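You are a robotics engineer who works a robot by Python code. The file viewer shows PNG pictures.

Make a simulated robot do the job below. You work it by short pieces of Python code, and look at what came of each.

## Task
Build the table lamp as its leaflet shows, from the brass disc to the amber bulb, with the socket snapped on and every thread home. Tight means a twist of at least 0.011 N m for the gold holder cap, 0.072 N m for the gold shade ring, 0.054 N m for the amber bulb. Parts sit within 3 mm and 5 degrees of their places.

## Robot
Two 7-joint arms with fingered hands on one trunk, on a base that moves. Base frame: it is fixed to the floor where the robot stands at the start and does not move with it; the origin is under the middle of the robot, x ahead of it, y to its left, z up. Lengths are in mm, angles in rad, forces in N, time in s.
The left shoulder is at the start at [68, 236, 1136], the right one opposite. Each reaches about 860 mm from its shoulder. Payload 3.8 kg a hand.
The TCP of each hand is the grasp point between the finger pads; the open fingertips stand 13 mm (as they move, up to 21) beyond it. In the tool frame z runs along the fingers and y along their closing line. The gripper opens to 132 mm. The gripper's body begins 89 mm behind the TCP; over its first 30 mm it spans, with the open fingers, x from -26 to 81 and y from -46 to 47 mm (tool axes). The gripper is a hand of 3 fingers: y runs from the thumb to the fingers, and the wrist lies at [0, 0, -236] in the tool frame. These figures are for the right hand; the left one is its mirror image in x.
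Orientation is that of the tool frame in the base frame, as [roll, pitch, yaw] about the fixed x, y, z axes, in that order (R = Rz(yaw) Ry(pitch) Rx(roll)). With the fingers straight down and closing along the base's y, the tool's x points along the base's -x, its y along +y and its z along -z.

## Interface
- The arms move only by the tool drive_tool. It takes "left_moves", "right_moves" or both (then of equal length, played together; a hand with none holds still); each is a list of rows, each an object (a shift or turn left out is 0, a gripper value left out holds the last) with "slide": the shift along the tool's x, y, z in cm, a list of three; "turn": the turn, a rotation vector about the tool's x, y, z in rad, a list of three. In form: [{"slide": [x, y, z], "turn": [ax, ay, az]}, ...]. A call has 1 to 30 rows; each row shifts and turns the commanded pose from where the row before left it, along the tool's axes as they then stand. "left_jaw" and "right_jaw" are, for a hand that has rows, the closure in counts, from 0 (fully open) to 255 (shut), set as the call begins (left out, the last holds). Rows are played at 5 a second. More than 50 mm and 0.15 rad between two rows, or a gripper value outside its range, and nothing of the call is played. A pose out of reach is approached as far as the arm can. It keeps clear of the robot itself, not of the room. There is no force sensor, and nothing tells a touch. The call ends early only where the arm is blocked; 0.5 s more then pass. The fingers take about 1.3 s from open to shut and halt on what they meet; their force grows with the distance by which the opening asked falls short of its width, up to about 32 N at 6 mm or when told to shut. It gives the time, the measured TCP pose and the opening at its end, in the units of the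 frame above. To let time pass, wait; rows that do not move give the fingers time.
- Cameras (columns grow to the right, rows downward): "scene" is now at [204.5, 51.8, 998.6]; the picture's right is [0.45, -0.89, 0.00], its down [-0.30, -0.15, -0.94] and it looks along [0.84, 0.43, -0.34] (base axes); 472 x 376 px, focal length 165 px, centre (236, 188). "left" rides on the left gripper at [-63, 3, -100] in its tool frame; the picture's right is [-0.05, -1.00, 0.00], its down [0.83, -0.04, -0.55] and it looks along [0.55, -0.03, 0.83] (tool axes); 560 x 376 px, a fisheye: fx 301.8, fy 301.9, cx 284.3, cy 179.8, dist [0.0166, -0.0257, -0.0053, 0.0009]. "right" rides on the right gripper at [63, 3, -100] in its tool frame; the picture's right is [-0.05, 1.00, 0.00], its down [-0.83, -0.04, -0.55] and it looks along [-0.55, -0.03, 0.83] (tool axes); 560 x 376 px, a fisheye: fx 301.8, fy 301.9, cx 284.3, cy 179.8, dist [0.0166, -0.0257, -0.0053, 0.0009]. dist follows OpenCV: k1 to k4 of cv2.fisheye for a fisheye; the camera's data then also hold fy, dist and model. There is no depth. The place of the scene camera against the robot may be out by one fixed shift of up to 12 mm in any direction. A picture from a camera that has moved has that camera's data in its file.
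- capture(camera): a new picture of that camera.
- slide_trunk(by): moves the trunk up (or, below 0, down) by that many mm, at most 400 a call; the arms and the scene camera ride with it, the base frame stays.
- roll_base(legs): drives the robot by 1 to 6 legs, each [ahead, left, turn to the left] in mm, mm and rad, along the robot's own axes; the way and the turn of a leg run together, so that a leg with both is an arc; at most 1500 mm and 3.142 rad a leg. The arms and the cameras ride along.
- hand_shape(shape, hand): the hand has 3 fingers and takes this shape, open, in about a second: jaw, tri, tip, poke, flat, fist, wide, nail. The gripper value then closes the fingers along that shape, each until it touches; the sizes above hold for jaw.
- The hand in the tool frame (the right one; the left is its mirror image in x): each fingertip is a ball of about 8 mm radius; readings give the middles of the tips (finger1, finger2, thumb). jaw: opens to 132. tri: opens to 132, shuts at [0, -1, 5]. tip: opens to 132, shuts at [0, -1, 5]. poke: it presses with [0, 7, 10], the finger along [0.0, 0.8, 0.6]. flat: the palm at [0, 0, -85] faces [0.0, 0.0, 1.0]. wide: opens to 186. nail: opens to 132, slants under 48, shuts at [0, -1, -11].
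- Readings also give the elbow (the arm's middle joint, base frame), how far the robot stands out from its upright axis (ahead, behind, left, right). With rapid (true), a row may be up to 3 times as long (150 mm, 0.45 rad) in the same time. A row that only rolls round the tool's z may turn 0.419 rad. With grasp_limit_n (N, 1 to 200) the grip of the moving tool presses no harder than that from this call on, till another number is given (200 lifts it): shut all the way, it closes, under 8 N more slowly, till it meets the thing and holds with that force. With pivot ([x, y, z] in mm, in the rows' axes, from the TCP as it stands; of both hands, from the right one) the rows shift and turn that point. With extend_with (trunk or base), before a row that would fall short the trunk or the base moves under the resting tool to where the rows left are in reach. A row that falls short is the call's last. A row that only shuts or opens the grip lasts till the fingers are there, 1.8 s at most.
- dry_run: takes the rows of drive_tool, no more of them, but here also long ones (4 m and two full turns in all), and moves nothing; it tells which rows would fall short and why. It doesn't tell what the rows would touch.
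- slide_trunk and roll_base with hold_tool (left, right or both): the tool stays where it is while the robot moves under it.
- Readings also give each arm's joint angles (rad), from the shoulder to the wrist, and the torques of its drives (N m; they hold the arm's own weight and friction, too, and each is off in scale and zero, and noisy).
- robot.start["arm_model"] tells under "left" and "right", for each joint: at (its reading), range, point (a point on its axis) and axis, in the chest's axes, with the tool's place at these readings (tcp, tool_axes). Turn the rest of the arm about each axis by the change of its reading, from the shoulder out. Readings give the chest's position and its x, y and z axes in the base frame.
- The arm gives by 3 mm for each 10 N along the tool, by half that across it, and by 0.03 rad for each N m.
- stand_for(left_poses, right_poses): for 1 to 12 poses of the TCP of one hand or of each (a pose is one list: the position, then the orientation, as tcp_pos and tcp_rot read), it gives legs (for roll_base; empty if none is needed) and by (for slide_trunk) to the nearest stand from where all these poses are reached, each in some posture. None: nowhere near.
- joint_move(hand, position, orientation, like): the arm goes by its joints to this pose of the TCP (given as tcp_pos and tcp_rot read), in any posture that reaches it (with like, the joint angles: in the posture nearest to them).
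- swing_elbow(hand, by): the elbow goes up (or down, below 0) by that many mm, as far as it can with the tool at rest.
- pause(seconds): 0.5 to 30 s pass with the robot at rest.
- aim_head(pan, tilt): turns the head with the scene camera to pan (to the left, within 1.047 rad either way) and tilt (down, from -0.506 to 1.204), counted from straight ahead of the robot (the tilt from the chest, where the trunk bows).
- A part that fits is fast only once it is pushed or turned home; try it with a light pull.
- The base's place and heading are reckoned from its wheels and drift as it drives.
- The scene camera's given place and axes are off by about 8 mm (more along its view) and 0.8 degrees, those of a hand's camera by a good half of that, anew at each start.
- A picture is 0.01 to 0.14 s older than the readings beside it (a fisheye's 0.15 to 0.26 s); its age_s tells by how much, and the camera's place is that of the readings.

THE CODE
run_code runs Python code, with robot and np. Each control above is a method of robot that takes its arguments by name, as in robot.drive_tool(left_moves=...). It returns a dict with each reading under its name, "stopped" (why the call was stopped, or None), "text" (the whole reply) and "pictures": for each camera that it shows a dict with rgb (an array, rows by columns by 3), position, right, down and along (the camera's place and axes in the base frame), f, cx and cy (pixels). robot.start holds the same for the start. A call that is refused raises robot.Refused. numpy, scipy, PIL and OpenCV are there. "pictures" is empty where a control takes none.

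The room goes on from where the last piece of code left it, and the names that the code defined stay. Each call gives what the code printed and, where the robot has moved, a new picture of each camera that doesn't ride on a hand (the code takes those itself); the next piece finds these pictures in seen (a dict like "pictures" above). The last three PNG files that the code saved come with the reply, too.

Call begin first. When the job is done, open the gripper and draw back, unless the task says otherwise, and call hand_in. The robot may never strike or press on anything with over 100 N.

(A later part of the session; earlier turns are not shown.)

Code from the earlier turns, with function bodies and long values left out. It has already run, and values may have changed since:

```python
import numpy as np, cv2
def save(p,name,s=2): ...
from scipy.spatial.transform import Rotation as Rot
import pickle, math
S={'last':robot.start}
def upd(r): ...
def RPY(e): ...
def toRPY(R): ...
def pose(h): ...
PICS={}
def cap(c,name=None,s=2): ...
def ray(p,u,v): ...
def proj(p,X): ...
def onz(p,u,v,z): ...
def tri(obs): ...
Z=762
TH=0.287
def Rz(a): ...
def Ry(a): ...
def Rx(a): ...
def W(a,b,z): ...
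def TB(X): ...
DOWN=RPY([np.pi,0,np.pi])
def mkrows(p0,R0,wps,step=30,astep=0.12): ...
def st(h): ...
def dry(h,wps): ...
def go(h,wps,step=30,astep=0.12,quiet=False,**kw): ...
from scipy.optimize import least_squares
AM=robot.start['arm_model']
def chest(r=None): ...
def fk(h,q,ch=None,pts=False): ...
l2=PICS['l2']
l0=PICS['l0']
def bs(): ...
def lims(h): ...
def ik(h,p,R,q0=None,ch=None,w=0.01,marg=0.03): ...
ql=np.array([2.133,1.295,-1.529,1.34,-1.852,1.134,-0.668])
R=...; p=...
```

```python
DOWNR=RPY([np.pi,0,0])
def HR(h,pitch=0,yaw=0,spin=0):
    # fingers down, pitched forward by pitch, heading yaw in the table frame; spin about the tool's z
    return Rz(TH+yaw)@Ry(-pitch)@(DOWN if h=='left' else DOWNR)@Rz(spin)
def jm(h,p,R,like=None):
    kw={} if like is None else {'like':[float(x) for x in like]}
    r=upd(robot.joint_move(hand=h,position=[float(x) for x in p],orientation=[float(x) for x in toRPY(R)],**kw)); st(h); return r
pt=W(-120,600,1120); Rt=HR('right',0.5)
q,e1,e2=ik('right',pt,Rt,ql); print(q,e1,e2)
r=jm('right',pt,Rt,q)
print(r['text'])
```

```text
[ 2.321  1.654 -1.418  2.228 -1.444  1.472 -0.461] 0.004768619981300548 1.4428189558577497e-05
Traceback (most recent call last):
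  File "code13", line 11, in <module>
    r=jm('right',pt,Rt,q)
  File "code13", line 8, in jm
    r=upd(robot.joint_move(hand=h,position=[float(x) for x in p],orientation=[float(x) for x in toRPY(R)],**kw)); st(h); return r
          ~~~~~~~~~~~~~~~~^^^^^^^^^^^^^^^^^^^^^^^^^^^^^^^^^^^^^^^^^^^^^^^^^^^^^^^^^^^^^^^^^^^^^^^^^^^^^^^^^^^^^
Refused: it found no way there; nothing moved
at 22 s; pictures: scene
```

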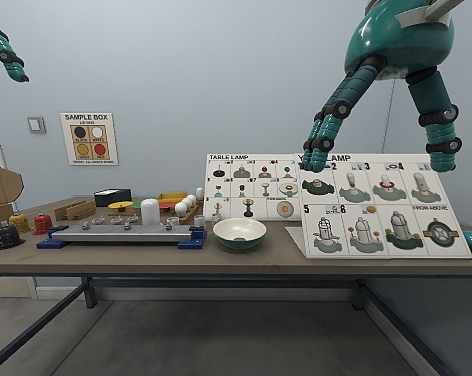

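```python
r=upd(robot.roll_base(legs=[[-250,0,0]])); bs()
q0=np.array(S['last']['right_joint angles'])
for q in [q0,[2.5,0.0,2.4,1.3,-2.0,-1.4,-2.2],[2.2,0.3,2.0,0.6,-1.8,-1.4,-2.0],[2.1,0.5,0.5,0.5,-0.3,-1.4,-2.0],[2.1,0.7,-1.2,0.6,1.4,-1.4,-1.5],[2.2,1.3,-1.4,1.4,1.6,-1.4,-0.5]]:
    p,R,P=fk('right',q,pts=True); print(q,TB(p).round(),(Rz(-TH)@R)[:,2],TB(P[3]).round(),TB(P[5]).round())
```

```text
base tab [-822.598  852.946] head 0.01 chest [-800.073  849.425 1128.9  ] bow 0.345 out [564.0, 280.0, 564.0, 309.0] trunk [-427.0, 55.0] stop None
[ 2.953 -0.41   2.56   2.046 -1.977 -1.363 -2.351] [-408.  698. 1012.] [-0.002  0.003 -1.   ] [-637.  882. 1299.] [-408.  697. 1248.]
[2.5, 0.0, 2.4, 1.3, -2.0, -1.4, -2.2] [-226.  646.  996.] [ 0.026  0.081 -0.996] [-494.  764. 1275.] [-232.  627. 1232.]
[2.2, 0.3, 2.0, 0.6, -1.8, -1.4, -2.0] [ -91.  535. 1047.] [ 0.289 -0.093 -0.953] [-440.  647. 1224.] [-159.  557. 1272.]
[2.1, 0.5, 0.5, 0.5, -0.3, -1.4, -2.0] [ -22.  532. 1257.] [ 0.753 -0.122 -0.647] [-444.  598. 1241.] [-200.  561. 1410.]
[2.1, 0.7, -1.2, 0.6, 1.4, -1.4, -1.5] [ -54.  655. 1117.] [ 0.491  0.008 -0.871] [-444.  573. 1232.] [-170.  653. 1323.]
[2.2, 1.3, -1.4, 1.4, 1.6, -1.4, -0.5] [-169.  558. 1165.] [ 0.527  0.004 -0.85 ] [-537.  411. 1272.] [-293.  557. 1366.]
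at 25 s; pictures: scene
```

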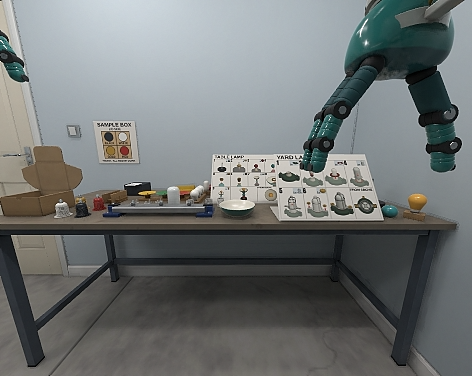

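```python
def jq(h,q):
    p,R=fk(h,q); return jm(h,p,R,q)
seq=[[2.5,0.0,2.4,1.3,-2.0,-1.4,-2.2],[2.3,0.3,2.0,0.8,-1.8,-0.7,-2.0],[2.2,0.6,0.4,0.8,-1.7,0.2,-1.4],[2.1,0.9,-1.2,0.9,-1.6,0.8,-0.8],[2.2,1.5,-1.4,1.7,-1.5,1.5,-0.5]]
for q in seq:
    p,R,P=fk('right',q,pts=True); print(q,TB(p).round(),(Rz(-TH)@R)[:,2],TB(P[3]).round(),TB(P[5]).round())
for q in seq:
    try: jq('right',q)
    except robot.Refused as e: print('ref',e); break
```

```text
[2.5, 0.0, 2.4, 1.3, -2.0, -1.4, -2.2] [-226.  646.  996.] [ 0.026  0.081 -0.996] [-494.  764. 1275.] [-232.  627. 1232.]
[2.3, 0.3, 2.0, 0.8, -1.8, -0.7, -2.0] [ -13.  421. 1191.] [ 0.755 -0.409 -0.513] [-451.  655. 1256.] [-191.  518. 1312.]
[2.2, 0.6, 0.4, 0.8, -1.7, 0.2, -1.4] [-208.  525. 1745.] [0.435 0.01  0.9  ] [-460.  578. 1278.] [-311.  523. 1532.]
[2.1, 0.9, -1.2, 0.9, -1.6, 0.8, -0.8] [  -9.  708. 1250.] [ 0.831  0.361 -0.424] [-462.  512. 1244.] [-206.  623. 1350.]
[2.2, 1.5, -1.4, 1.7, -1.5, 1.5, -0.5] [-251.  529. 1141.] [ 0.445 -0.045 -0.895] [-585.  368. 1268.] [-356.  540. 1352.]
right tcp [103.6 344.1 996.5] tab [-224.969  645.173  996.5  ] rpy [ 3.057  0.023 -2.81 ] w 132.0 q [ 2.473 -0.017  2.349  1.293 -1.958 -1.438 -2.211] elb [-493.  768. 1266.] stop None t 26.5
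right tcp [ 369.5  190.2 1190.3] tab [ -13.51   422.297 1190.3  ] rpy [-2.692  0.96  -2.815] w 132.0 q [ 2.276  0.284  1.925  0.812 -1.709 -0.738 -2.021] elb [-450.  660. 1250.] stop None t 28.2
right tcp [ 152.   233.5 1744.6] tab [-209.857  525.395 1744.6  ] rpy [-0.448  0.022 -1.204] w 132.1 q [ 2.197  0.621  0.346  0.805 -1.684  0.18  -1.36 ] elb [-457.  573. 1277.] stop None t 31.5
right tcp [ 294.4  464.5 1246.3] tab [  -7.891  706.637 1246.3  ] rpy [-2.243 -0.813 -0.353] w 132.1 q [ 2.107  0.904 -1.21   0.902 -1.595  0.799 -0.796] elb [-463.  513. 1243.] stop None t 34.9
right tcp [ 112.8  226.5 1135.5] tab [-249.435  529.778 1135.5  ] rpy [-3.01  -0.442 -0.102] w 132.1 q [ 2.142  1.494 -1.354  1.702 -1.515  1.497 -0.501] elb [-584.  367. 1265.] stop None t 36.9
at 37 s; pictures: scene
```

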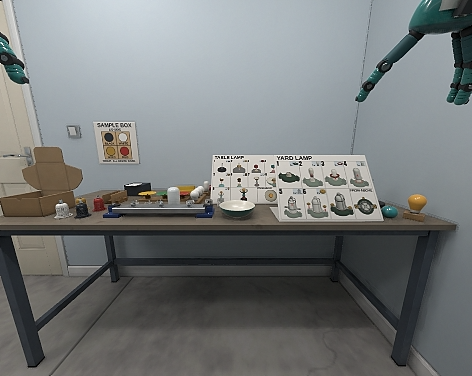

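```python
def rel():
    x,y,h=S['last']['robot x, y, heading']; cp,cR=chest(); return Rz(-h)@(cp-[x,y,0]), math.asin(-cR[2,0])
r=go('left',[(W(-400,1130,1200),HR('left',0.0,-0.6))])
r=go('right',[(W(-330,600,1200),HR('right',0.3))])
cap('left','l5')
print(rel())
r=upd(robot.slide_trunk(by=55)); bs(); print(rel()); print(cap('scene')['position'])
r=upd(robot.slide_trunk(by=-150)); bs(); print(rel()); print(cap('scene')['position'])
r=upd(robot.slide_trunk(by=-100)); bs(); print(rel()); print(cap('scene')['position'])
cap('left','l6')
st('left');st('right')
```

```text
left tcp [-200.7  760.5 1203.2] tab [-398.949 1130.681 1203.2  ] rpy [-3.14  -0.003  2.826] w 131.9 q [ 2.438  1.426 -1.419  1.644 -1.018  1.976 -1.333] elb [-596. 1312. 1310.] stop None t 39.1
right tcp [  15.5  272.6 1199.5] tab [-329.705  601.536 1199.5  ] rpy [ 3.135 -0.296  0.282] w 132.1 q [ 2.356  1.401 -1.304  1.716 -1.271  1.789 -0.677] elb [-576.  393. 1300.] stop None t 40.6
(array([  22.385,   -3.4  , 1128.7  ]), 0.34989588201180527)
base tab [-822.818  852.906] head 0.01 chest [-839.013  848.198 1182.5  ] bow 0.123 out [540.0, 280.0, 512.0, 510.0] trunk [-482.0, 0.0] stop None
(array([ -16.241,   -4.546, 1182.5  ]), 0.12311074742151645)
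[-313.4  436.7 1093.3]
base tab [-822.818  852.906] head 0.01 chest [-772.963  848.722 1031.8  ] bow 0.531 out [536.0, 282.0, 540.0, 535.0] trunk [-332.0, 150.0] stop None
(array([  49.811,   -4.682, 1031.8  ]), 0.531352702944475)
[-332.4  430.8  907.5]
base tab [-822.722  852.878] head 0.01 chest [-755.738  850.207  939.   ] bow 0.634 out [537.0, 300.0, 547.0, 542.0] trunk [-232.0, 250.0] stop None
(array([ 66.954,  -3.34 , 939.   ]), 0.6336622509340092)
[-339.6  428.6  789.4]
left tcp [-201.3  759.  1006.3] tab [-399.949 1129.412 1006.3  ] rpy [-3.139 -0.004  2.831] w 131.9 q [ 2.864  1.553 -1.494  1.805 -0.955  2.012 -1.208] elb [-569. 1332. 1099.] stop None t 46.6
right tcp [  17.2  272.1 1005.2] tab [-328.216  600.575 1005.2  ] rpy [ 3.139 -0.299  0.28 ] w 132.1 q [ 2.407  1.454 -0.899  1.861 -1.306  2.007 -0.518] elb [-509.  386. 1058.] stop None t 46.6
at 47 s; pictures: scene, l5.png, l6.png
```

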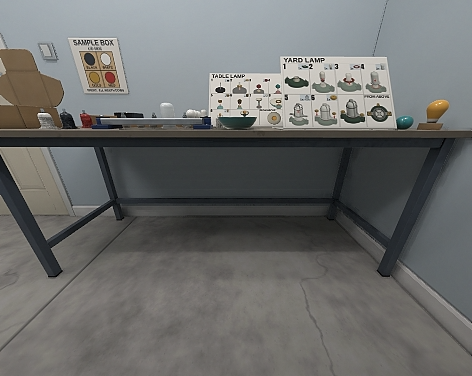

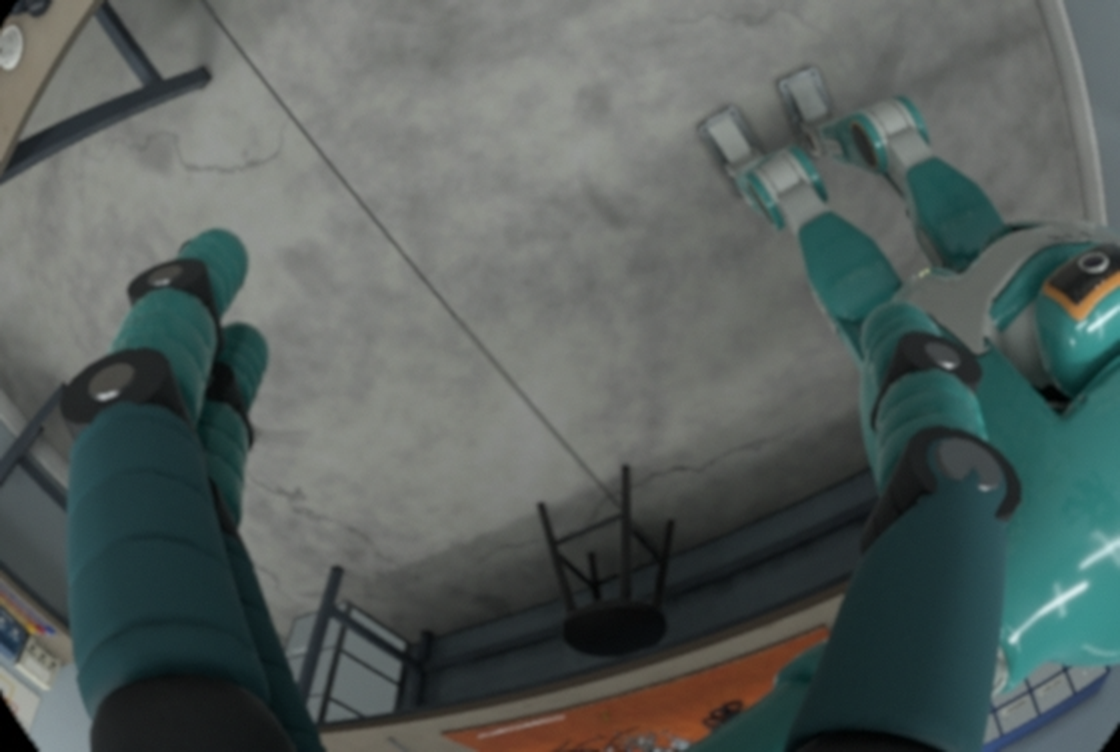

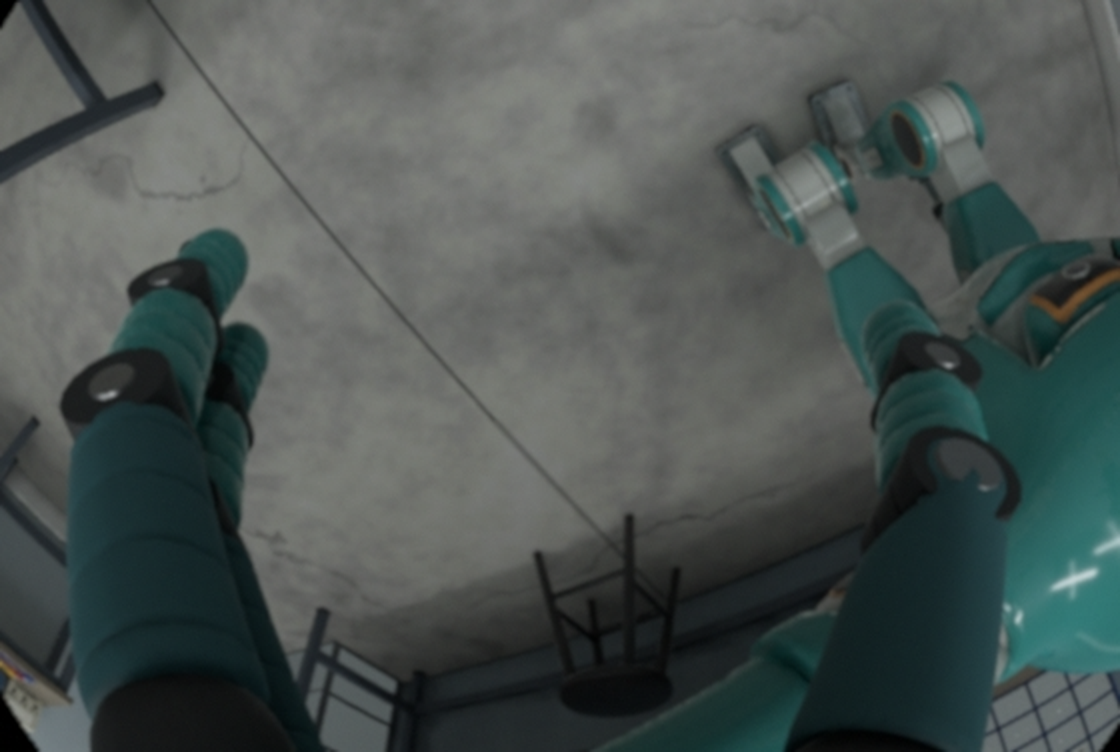

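```python
r=upd(robot.slide_trunk(by=200)); bs()
def drive_to(a,b,head,**kw):
    # one straight leg in the robot's axes, then the turn on the spot
    x,y,h=S['last']['robot x, y, heading']; d=Rz(-h)@(W(a,b,0)-[x,y,0]); dh=head+TH-h
    legs=[]
    if np.hypot(d[0],d[1])>2: legs.append([float(d[0]),float(d[1]),0.])
    if abs(dh)>0.005: legs.append([0.,0.,float(dh)])
    r=upd(robot.roll_base(legs=legs,**kw)); bs()
    if 'short' in r['text']: print([l for l in r['text'].split('\n') if 'short' in l])
    return r
r=go('left',[(W(-380,1130,1200),HR('left',0.4))])
drive_to(-480,1030,0)
wps=[(W(100,800,1100),HR('right',1.1)),(W(170,800,1000),HR('right',1.2))]
dry('right',wps)
```

```text
base tab [-822.598  852.946] head 0.01 chest [-800.659  849.911 1132.3  ] bow 0.338 out [539.0, 280.0, 530.0, 525.0] trunk [-432.0, 50.0] stop None
left tcp [-183.3  763.6 1202.3] tab [-381.383 1128.728 1202.3  ] rpy [ 3.14   0.401 -2.859] w 131.9 q [ 2.395  1.593 -1.328  1.965 -1.255  1.7   -0.654] elb [-640. 1344. 1300.] stop None t 51.2
base tab [-475.88  1022.639] head -0.001 chest [-460.363 1026.817 1135.3  ] bow 0.33 out [539.0, 280.0, 565.0, 526.0] trunk [-432.0, 50.0] stop None
right hand would fall short: row 3 (row 3: joint 5 at its end (1 is at the shoulder); short by 7.0 mm and 0.0 rad; another posture of the arm reaches the last pose; with extend_with the robot looks for a place from which the rows are in reach)
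right fingertips at the last pose, as now bent (base frame): [[467.0, 536.0, 1010.0], [459.0, 534.0, 987.0], [420.0, 677.0, 999.0]]
at 54 s; pictures: scene
```

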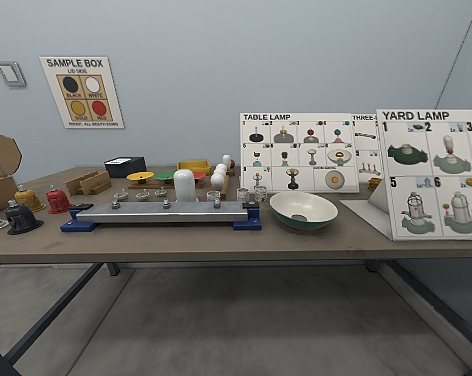

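```python
r=go('right',[(W(100,820,1120),HR('right',1.0))])
cap('right','r1')
dry('right',[(W(200,810,1010),HR('right',1.1))])
```

```text
right tcp [ 362.8  606.1 1120.1] tab [  97.795  823.083 1120.1  ] rpy [-3.141 -1.003  0.285] w 132.1 q [ 1.7    1.346 -0.951  2.213 -2.246  1.426 -0.271] elb [-209.  546. 1194.] stop None t 56.0
every row is in reach
right fingertips at the last pose, as now bent (base frame): [[497.0, 552.0, 1018.0], [486.0, 549.0, 997.0], [448.0, 693.0, 1008.0]]
at 56 s; pictures: scene, r1.png
```

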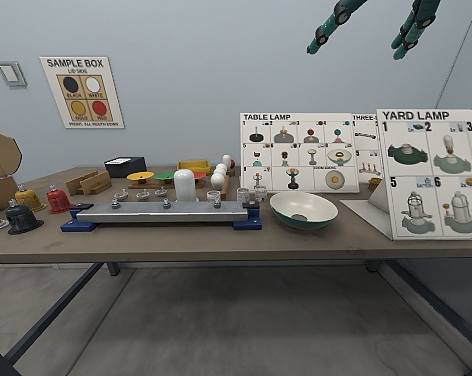

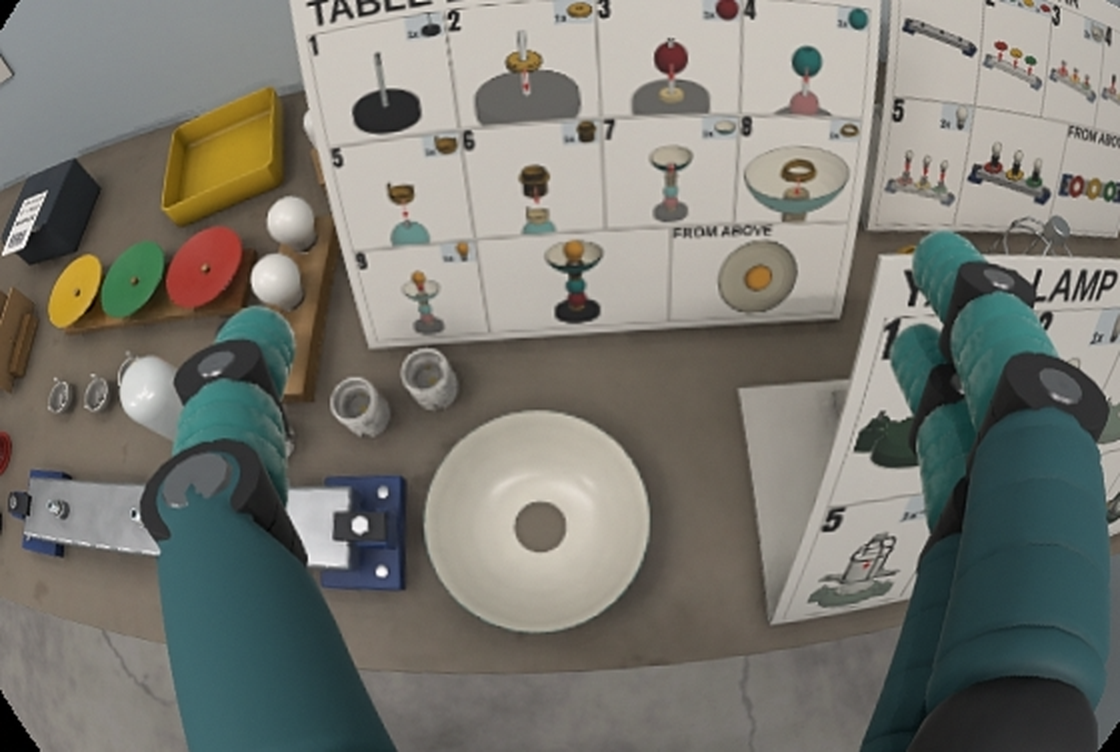

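```python
r1=PICS['r1']
for n,(u,v) in dict(tabL=(369,348),tabR=(838,318),yardbackL=(739,388),yardfrontL=(772,624),shade=(540,526),edge=(540,673)).items():
    print(n,TB(onz(r1,u/2,v/2,Z)))
wps=[(W(220,830,1020),HR('right',1.1)),(W(275,830,930),HR('right',1.1))]
d=dry('right',wps)
if 'every row' in d['text']:
    go('right',wps); cap('right','r2',3)
```

```text
tabL [ 274.242 1013.547  762.   ]
tabR [282.624 588.677 762.   ]
yardbackL [220.67  693.682 762.   ]
yardfrontL [ 26.588 687.417 762.   ]
shade [115.136 861.57  762.   ]
edge [  1.426 864.311 762.   ]
every row is in reach
right fingertips at the last pose, as now bent (base frame): [[563.0, 592.0, 938.0], [552.0, 589.0, 917.0], [514.0, 733.0, 928.0]]
right tcp [531.6 658.6 929.7] tab [274.552 825.652 929.7  ] rpy [ 3.138 -1.103  0.291] w 132.1 q [ 1.435  0.935 -1.145  1.511 -2.812  0.908 -0.253] elb [-149.  619. 1075.] stop None t 58.6
at 59 s; pictures: scene, r2.png
```

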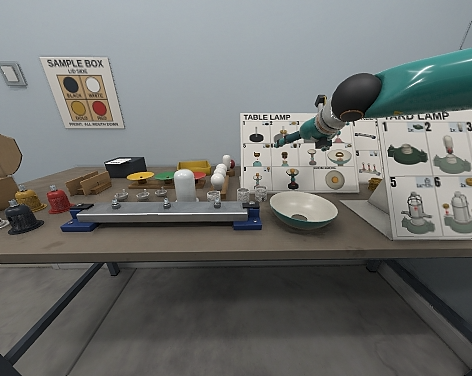

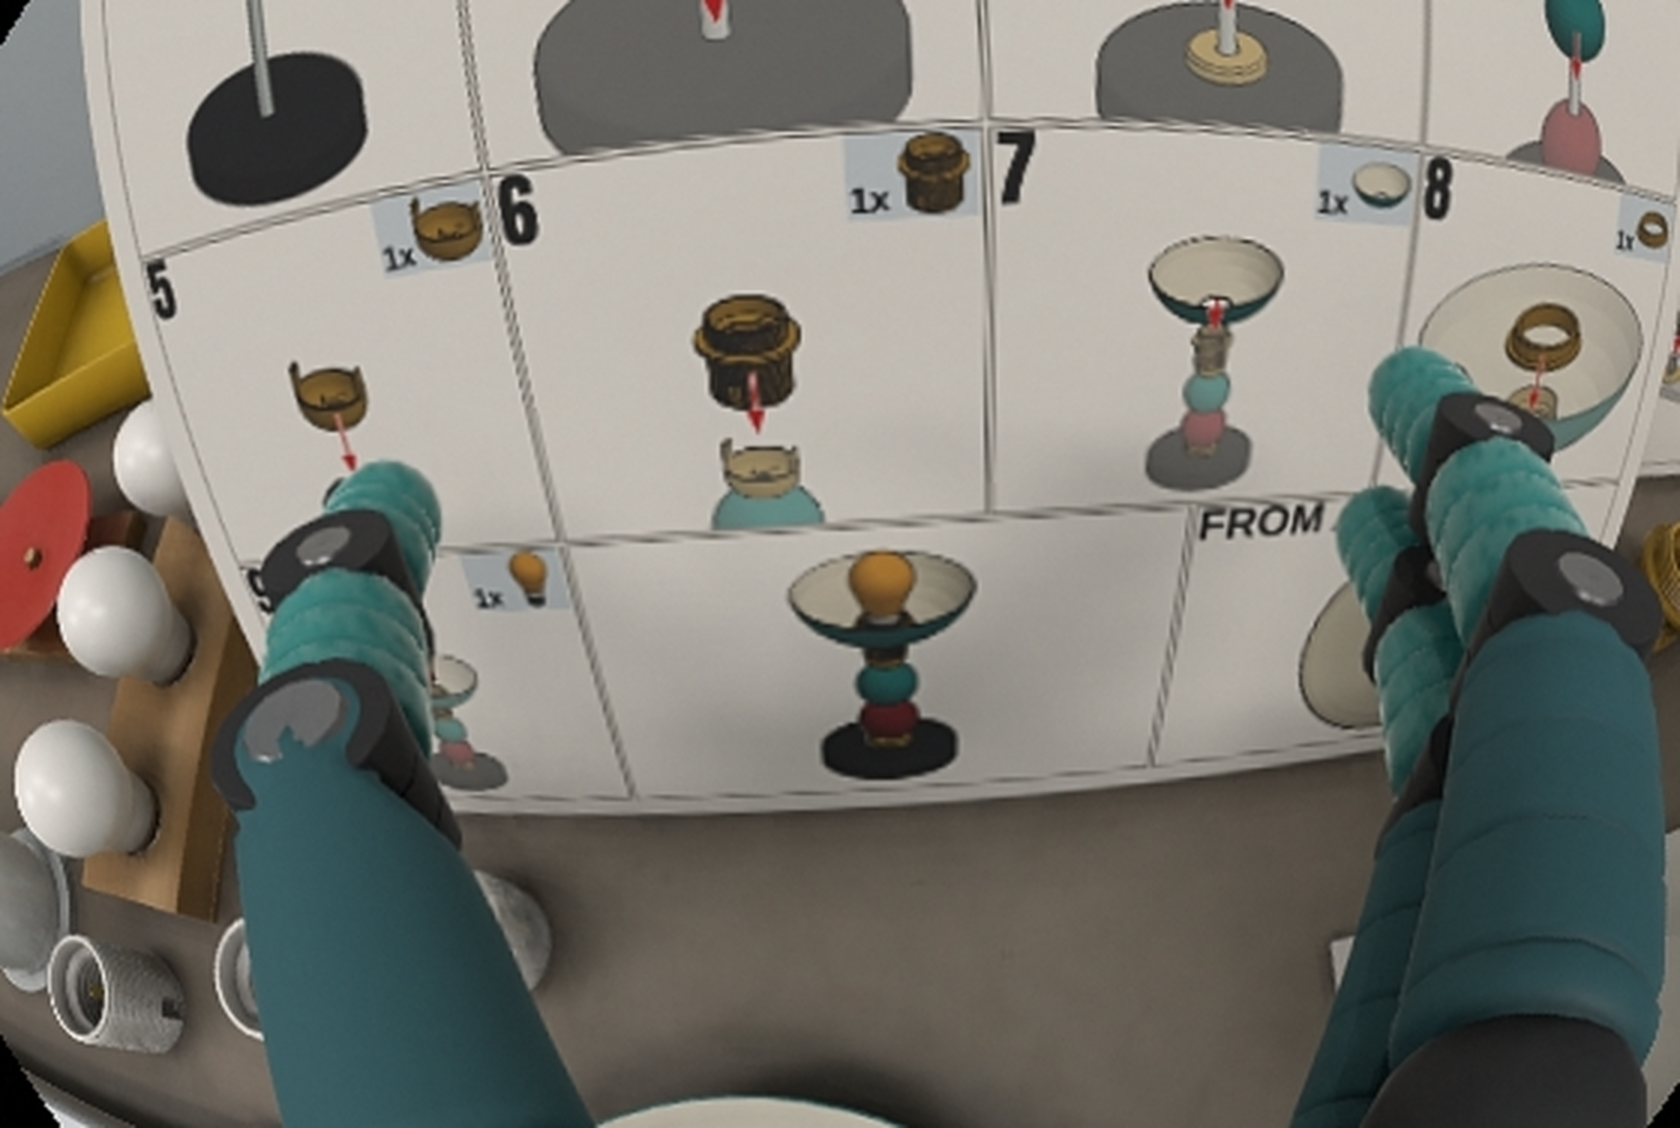

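```python
go('right',[(W(310,800,1010),HR('right',1.1))]); cap('right','r3',3)
go('right',[(W(250,800,1150),HR('right',0.9))]); 
go('right',[(W(300,560,1170),HR('right',0.6))]); cap('right','r4',2)
```

```text
right tcp [ 575.2  647.2 1010.5] tab [ 313.142  802.376 1010.5  ] rpy [ 3.138 -1.1    0.291] w 132.1 q [ 1.585  0.97  -1.124  1.377 -2.566  0.86  -0.466] elb [-136.  621. 1116.] stop None t 59.9
right tcp [ 517.   622.8 1147.3] tab [ 250.415  795.449 1147.3  ] rpy [-3.13  -0.891  0.28 ] w 132.1 q [ 1.866  1.107 -1.068  1.452 -2.063  1.216 -0.742] elb [-153.  608. 1205.] stop None t 61.6
!! None ['right hand out of reach, approached as far as the arm can: row 8 (row 8: the arm is stretched; short by 17.0 mm and 0.017 rad)']
right tcp [ 606.2  451.9 1167.7] tab [ 287.589  606.289 1167.7  ] rpy [ 3.134 -0.656  0.287] w 132.1 q [ 2.077  0.895 -1.031  0.279 -1.763  1.304 -1.737] elb [-129.  685. 1250.] stop None t 63.8
at 64 s; pictures: scene, r3.png, r4.png
```

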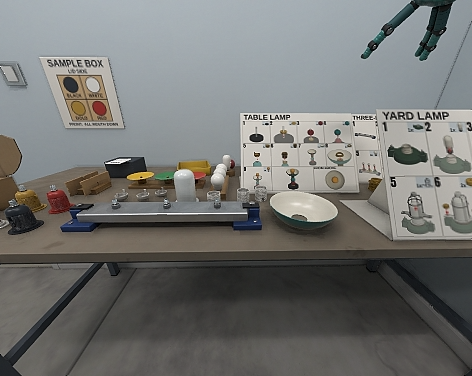

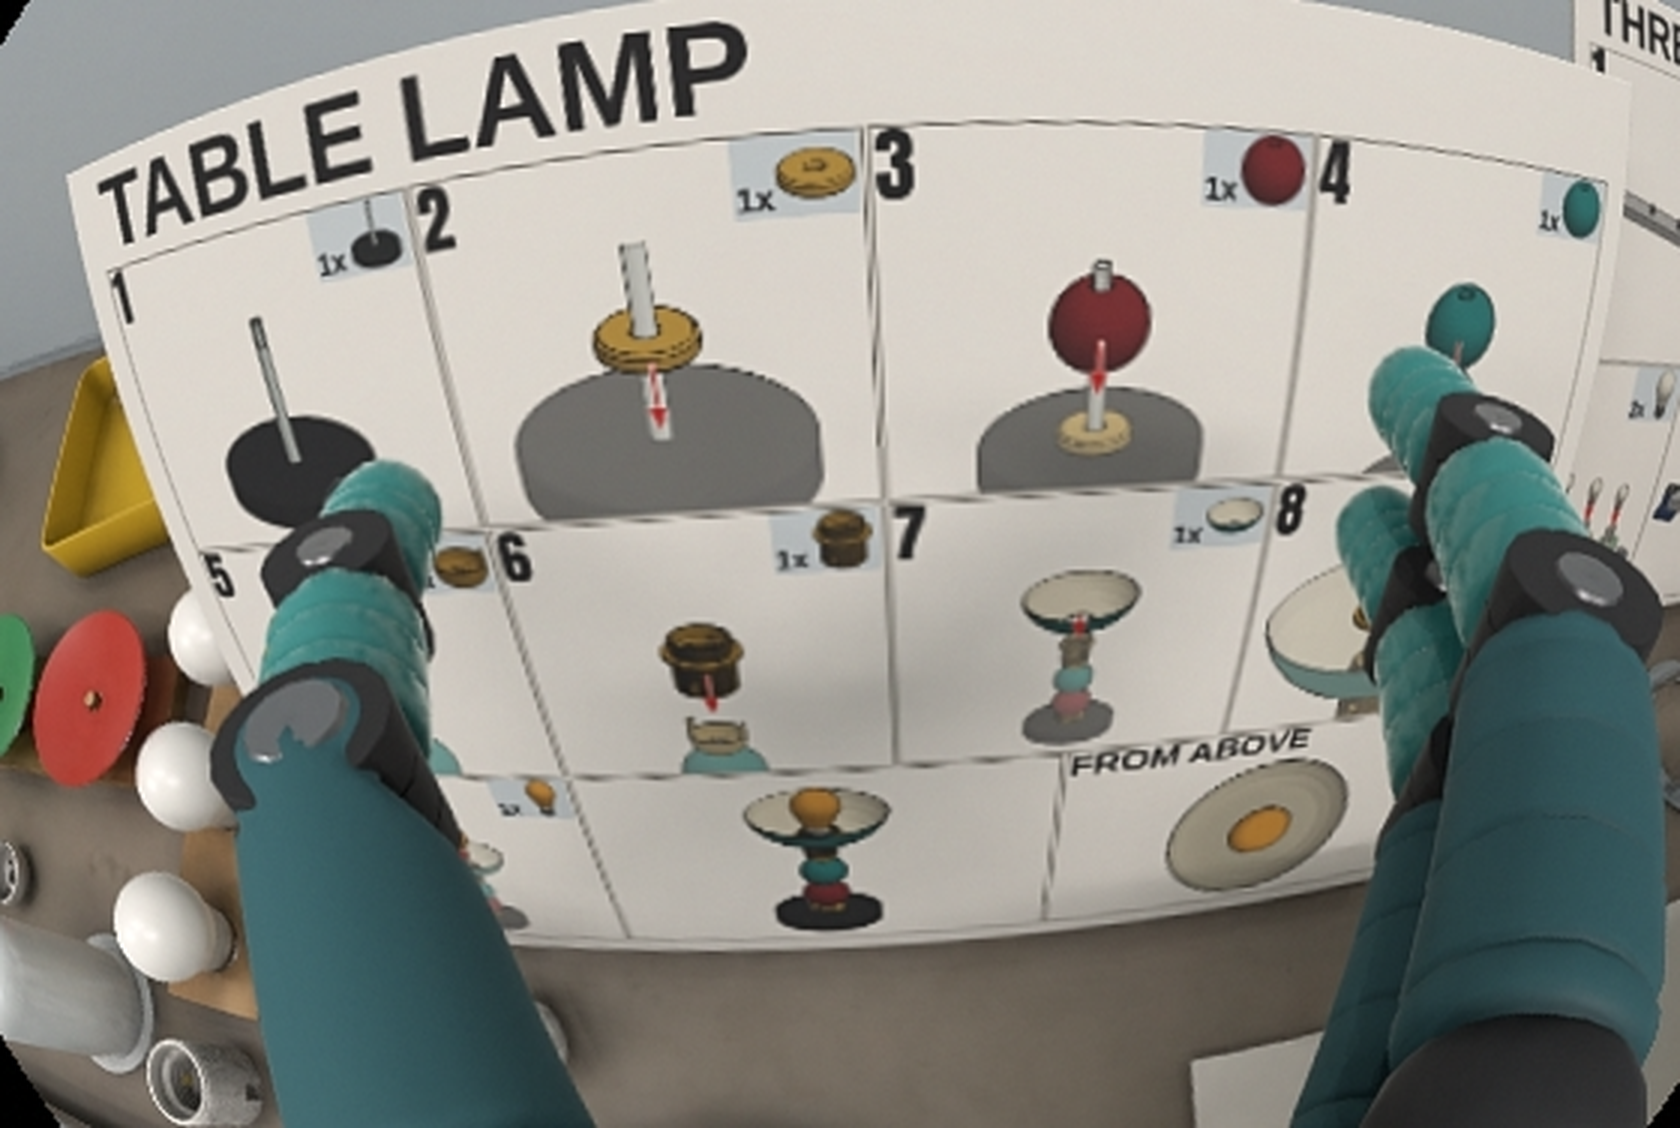

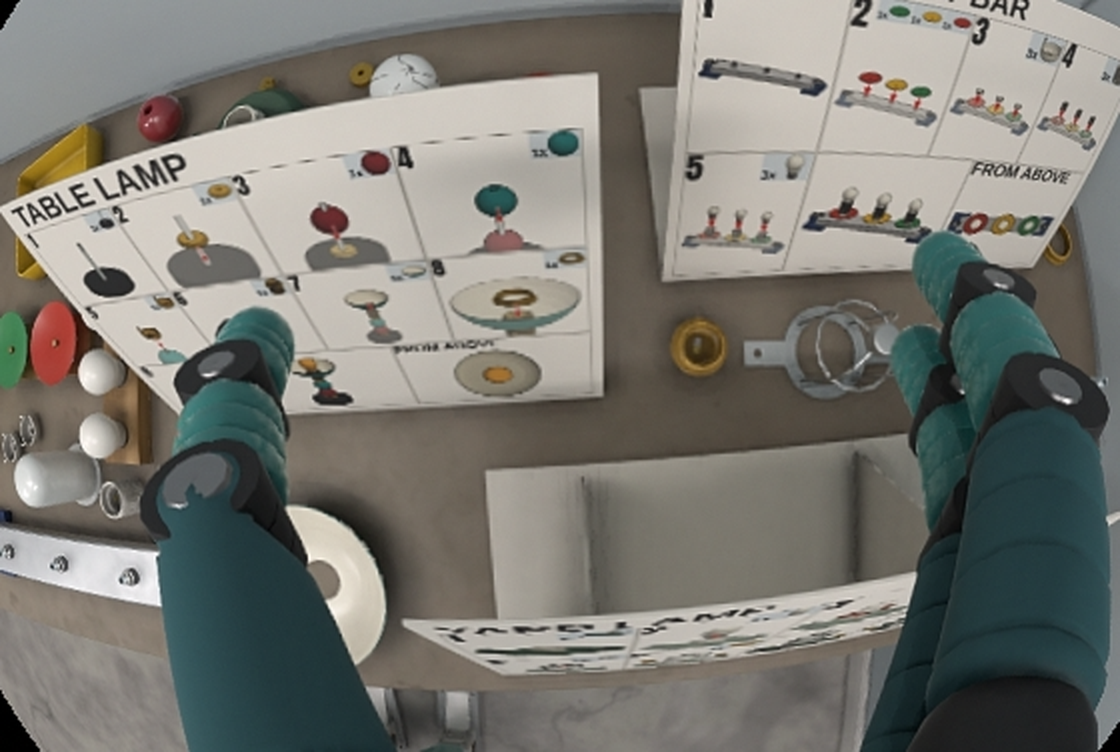

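```python
go('right',[(W(50,780,1200),HR('right',0.5))])
print(TB(onz(l2,1000/2,308/2,Z+8)), TB(onz(l2,565/2,283/2,Z+8)))
go('left',[(W(330,1200,1100),HR('left',0.9))]); cap('left','l7')
go('left',[(W(250,1500,1100),HR('left',0.7,0.2))]); cap('left','l8')
```

```text
right tcp [ 331.2  551.7 1200.4] tab [  52.088  779.853 1200.4  ] rpy [-3.139 -0.507  0.287] w 132.1 q [ 2.046  1.354 -0.958  1.78  -1.541  1.749 -0.658] elb [-212.  568. 1262.] stop None t 66.5
[620.922 306.533 770.   ] [609.752 797.694 770.   ]
left tcp [ 478.8 1033.3 1102.4] tab [ 329.981 1199.972 1102.4  ] rpy [-3.139  0.897 -2.853] w 131.9 q [ 2.021  0.815 -1.459  1.002 -1.929  0.929 -0.759] elb [-111. 1347. 1225.] stop None t 69.7
left tcp [ 317.1 1296.3 1099.7] tab [ 249.344 1497.988 1099.7  ] rpy [-3.139  0.705 -2.652] w 131.9 q [ 1.976  1.325 -1.454  1.04  -1.609  1.058 -1.157] elb [-197. 1486. 1230.] stop None t 72.5
at 72 s; pictures: scene, l7.png, l8.png
```

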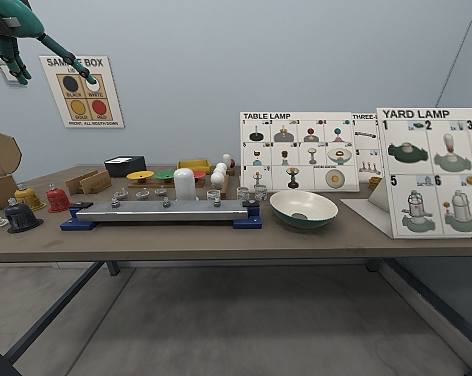

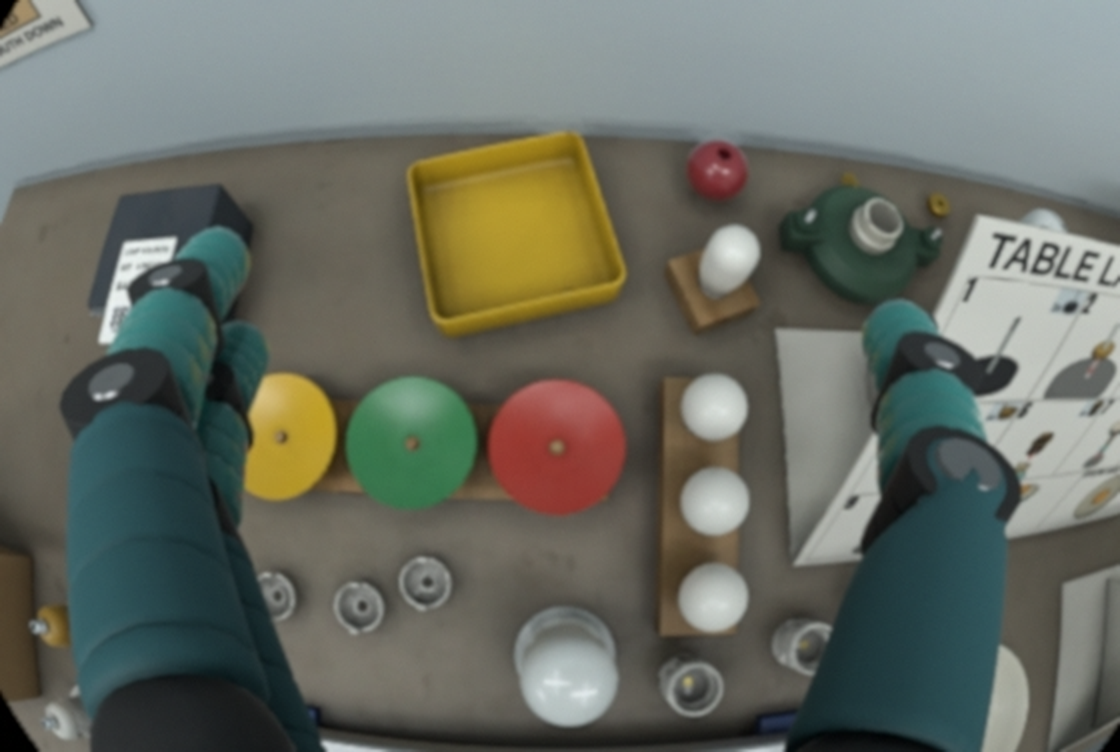

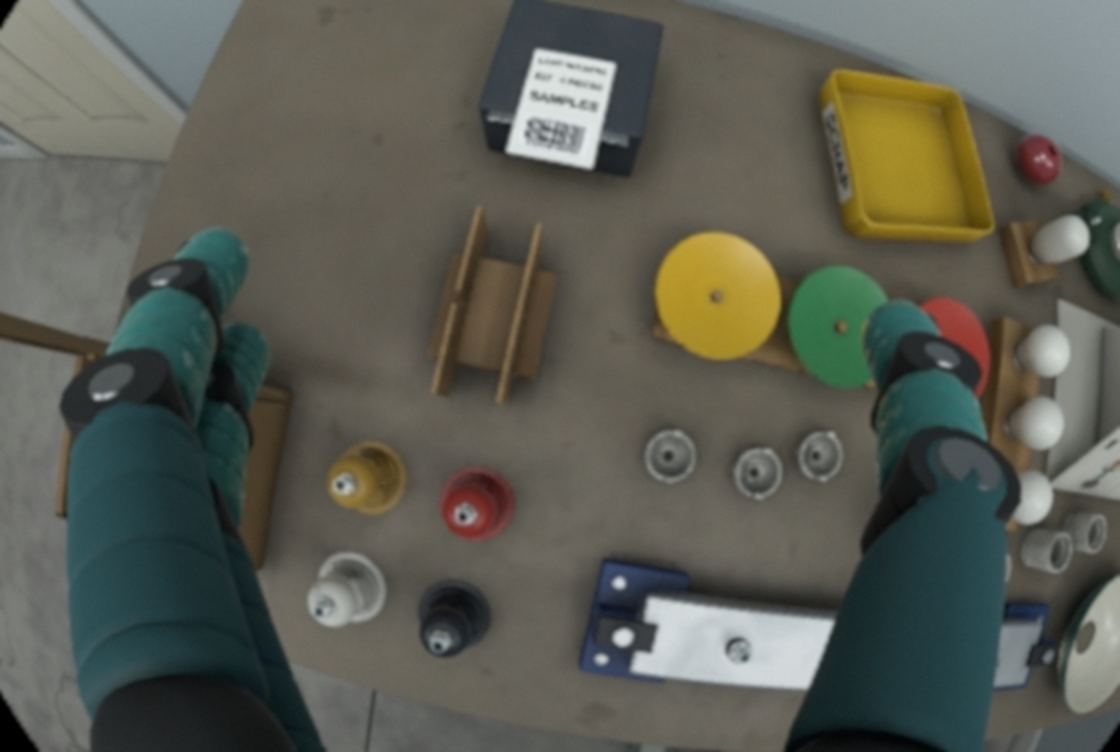

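```python
go('left',[(W(-50,1280,1200),HR('left',0.4))])
drive_to(-300,720,0)
wps=[(W(400,450,1170),HR('right',1.0)),(W(560,400,1130),HR('right',1.15))]
d=dry('right',wps)
if 'every row' in d['text']:
    go('right',wps); cap('right','r5',2)
```

```text
left tcp [  91.5 1007.7 1198.8] tab [ -48.725 1285.055 1198.8  ] rpy [ 3.14   0.406 -2.855] w 131.9 q [ 2.349  1.574 -1.241  2.028 -1.248  1.724 -0.548] elb [-283. 1516. 1298.] stop None t 75.5
base tab [-302.857  717.583] head 0.011 chest [-284.222  718.547 1135.1  ] bow 0.331 out [556.0, 280.0, 559.0, 533.0] trunk [-431.0, 50.0] stop None
every row is in reach
right fingertips at the last pose, as now bent (base frame): [[955.0, 264.0, 1139.0], [946.0, 261.0, 1117.0], [908.0, 405.0, 1129.0]]
right tcp [ 924.   331.2 1132.4] tab [ 558.223  400.564 1132.4  ] rpy [ 3.14  -1.148  0.292] w 132.1 q [ 1.796  0.939 -1.061  0.836 -2.089  0.688 -1.107] elb [  56.  344. 1170.] stop None t 82.0
at 82 s; pictures: scene, r5.png
```

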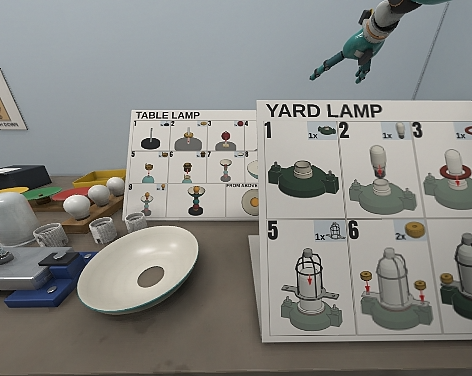

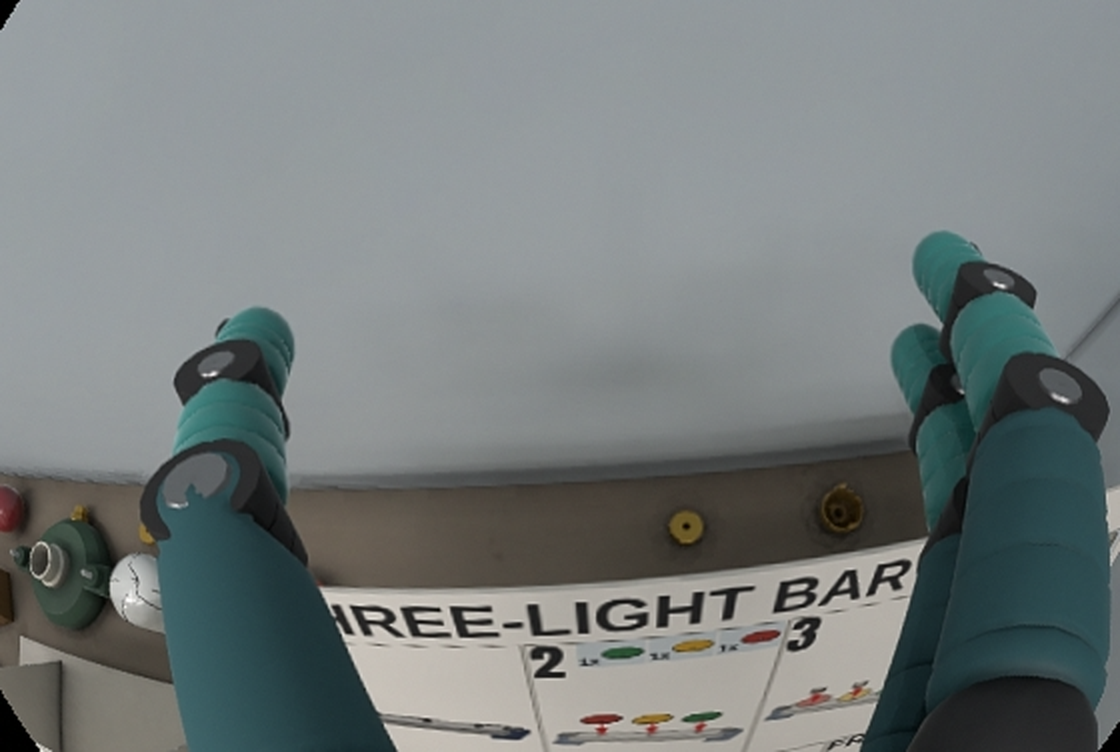

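```python
r5=PICS['r5']
print(TB(onz(r5,842/2,510/2,Z+10)),TB(onz(r5,686/2,527/2,Z+8)),TB(onz(r5,600/2,481/2,Z)))
wps=[(W(540,210,1110),HR('right',1.05,-0.35))]
d=dry('right',wps)
if 'every row' in d['text']:
    go('right',wps); cap('right','r6',2)
```

```text
[623.878 193.39  772.   ] [622.138 326.268 770.   ] [667.842 392.375 762.   ]
every row is in reach
right fingertips at the last pose, as now bent (base frame): [[966.0, 70.0, 1116.0], [955.0, 70.0, 1095.0], [970.0, 219.0, 1106.0]]
right tcp [ 959.2  144.7 1111.5] tab [ 539.19   211.729 1111.5  ] rpy [-3.131 -1.051 -0.071] w 132.1 q [ 1.861  0.867 -1.047  0.257 -1.99   0.698 -1.339] elb [  66.  369. 1189.] stop None t 83.8
at 84 s; pictures: scene, r6.png
```

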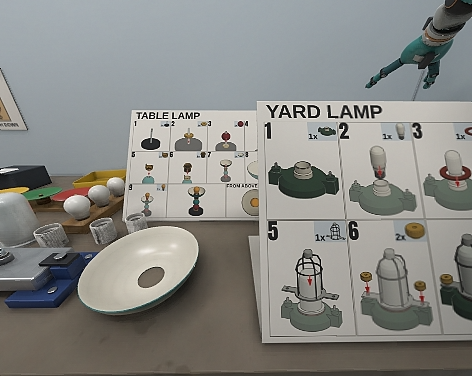

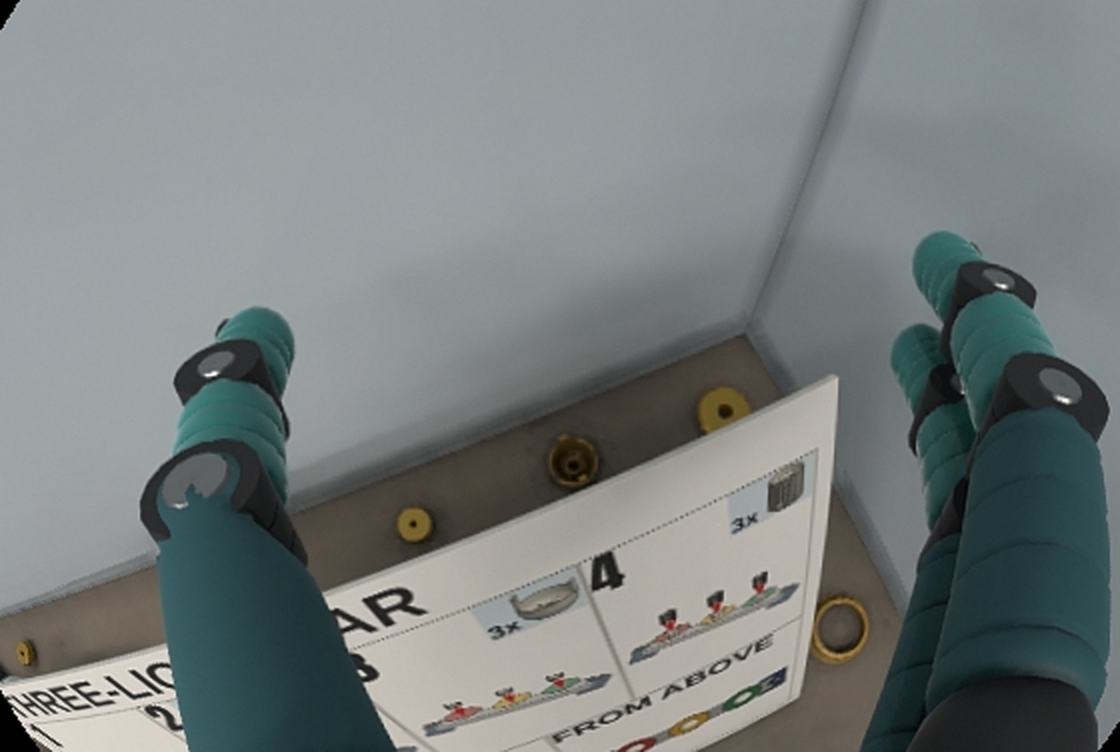

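```python
r6=PICS['r6']
go('right',[(W(380,220,1130),HR('right',0.75,-0.35))]); r7=cap('right','r7',2)
for n,(u,v) in dict(cap=(574,461),nut=(414,524),disc=(724,411),corner=(742,333),ring=(841,629),edgeB=(300,516),edgeR=(898,612),leafBR=(801,696)).items():
    print(n,TB(onz(r6,u/2,v/2,Z)),TB(onz(r6,u/2,v/2,Z+10)))
for n,a,b in [('cap',(842,510),(574,461)),('nut',(686,527),(414,524))]:
    X,e=tri([(r5,a[0]/2,a[1]/2),(r6,b[0]/2,b[1]/2)]); print(n,TB(X),e)
```

```text
right tcp [ 806.8  108.9 1129.2] tab [ 382.889  220.534 1129.2  ] rpy [ 3.133 -0.752 -0.061] w 132.1 q [ 1.756  1.442 -1.051  1.271 -1.904  1.255 -0.934] elb [ -50.  226. 1212.] stop None t 86.2
cap [621.    194.238 762.   ] [618.026 194.986 772.   ]
nut [618.87  329.973 762.   ] [615.943 327.736 772.   ]
disc [612.064  65.808 762.   ] [609.286  69.38  772.   ]
corner [670.176  16.545 762.   ] [666.12  21.2  772.  ]
ring [412.319  59.031 762.   ] [413.934  62.752 772.   ]
edgeB [657.68 423.88 762.  ] [653.9   419.577 772.   ]
edgeR [399.393   9.087 762.   ] [401.293  13.906 772.   ]
leafBR [380.606 109.447 762.   ] [382.919 112.059 772.   ]
cap [619.735 195.429 776.181] [2.8, 2.8]
nut [617.683 327.188 775.758] [2.7, 2.7]
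at 86 s; pictures: scene, r7.png
```

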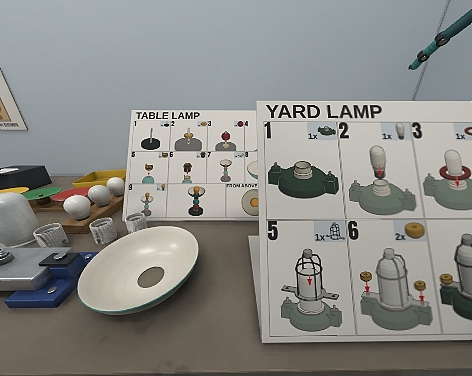

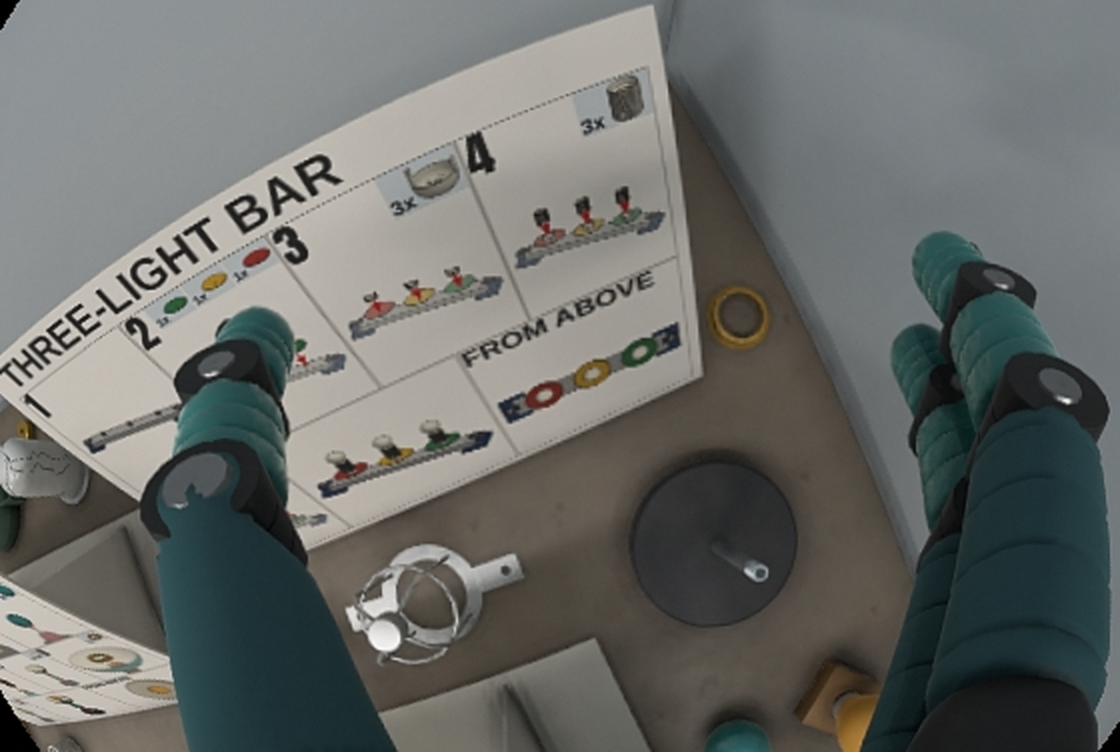

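```python
def T2(*obs,s=2):
    X,e=tri([(p,u/s,v/s) for p,u,v in obs]); return TB(X),e
print('leaf TR',T2((r6,836,375),(r7,654,6)))
print('leaf BR',T2((r6,801,696),(r7,702,376)))
print('ring',T2((r6,841,629),(r7,739,317)))
for n,(u,v) in dict(ring=(739,317),base=(714,543),edgeR=(850,430),edgeR2=(700,140),yardBR=(596,640),cage=(425,590)).items():
    print(n,TB(onz(r7,u/2,v/2,Z)),TB(onz(r7,u/2,v/2,Z+25)))
print('rodtop',TB(onz(r7,757/2,572/2,905)))
# room corner: vertical line
def vline(obs):
    A=[];b=[]
    for p,u,v in obs:
        d=ray(p,u/2,v/2); n=np.array([-d[1],d[0]]); n/=np.linalg.norm(n); A.append(n); b.append(n@p['position'][:2])
    x=np.linalg.lstsq(np.array(A),np.array(b),rcond=None)[0]; return TB([x[0],x[1],0]),np.array(A)@x-b
print(vline([(r6,866,5),(r6,800,190),(r6,752,322),(r5,1115,303),(r5,1070,356),(r7,676,5),(r7,668,55)]))
```

```text
leaf TR (array([ 532.046,  119.652, 1032.015]), [1.3, 1.3])
leaf BR (array([384.255, 115.939, 778.842]), [2.1, 2.1])
ring (array([415.489,  68.955, 783.185]), [1.9, 1.9])
ring [417.554  63.81  762.   ] [414.614  72.265 787.   ]
base [255.789 158.505 762.   ] [261.215 162.062 787.   ]
edgeR [291.065  12.147 762.   ] [294.666  23.273 787.   ]
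edgeR2 [580.873  20.7   762.   ] [569.486  31.385 787.   ]
yardBR [219.054 276.555 762.   ] [226.38  274.007 787.   ]
cage [308.019 391.176 762.   ] [310.743 382.701 787.   ]
rodtop [259.862 162.005 905.   ]
(array([683.731,   0.152,   0.   ]), array([ 3.313,  1.036,  4.081, -2.982, -1.453, -2.729, -1.549]))
at 86 s; pictures: none, as the robot has not moved
```

```python
go('right',[(W(150,470,1200),HR('right',0.5))])
drive_to(-720,800,0)
def RB(x,y,z):
    X,Y,h=S['last']['robot x, y, heading']; return np.array([X,Y,0])+Rz(h)@np.array([x,y,z],float)
def HB(h,pitch=0,yaw=0,spin=0):
    return HR(h,pitch,yaw+S['last']['robot x, y, heading'][2]-TH,spin)
wps=[(RB(560,-300,1050),HB('right',0.0,0.5))]
d=dry('right',wps)
wps2=[(RB(600,120,1000),HB('left',1.1,0.0))]
d=dry('left',wps2)
```

```text
right tcp [ 514.6  279.9 1193.5] tab [ 151.047  467.254 1193.5  ] rpy [-3.141 -0.502  0.285] w 132.1 q [ 2.04   1.513 -0.888  2.051 -1.401  1.773 -0.503] elb [ -78.  230. 1264.] stop None t 89.1
base tab [-721.45   801.405] head 0.004 chest [-699.075  801.265 1135.8  ] bow 0.33 out [477.0, 280.0, 560.0, 561.0] trunk [-431.0, 50.0] stop None
every row is in reach
right fingertips at the last pose, as now bent (base frame): [[267.0, 184.0, 1045.0], [251.0, 167.0, 1045.0], [153.0, 280.0, 1046.0]]
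every row is in reach
left fingertips at the last pose, as now bent (base frame): [[112.0, 713.0, 1008.0], [101.0, 710.0, 986.0], [148.0, 569.0, 998.0]]
at 92 s; pictures: scene
```

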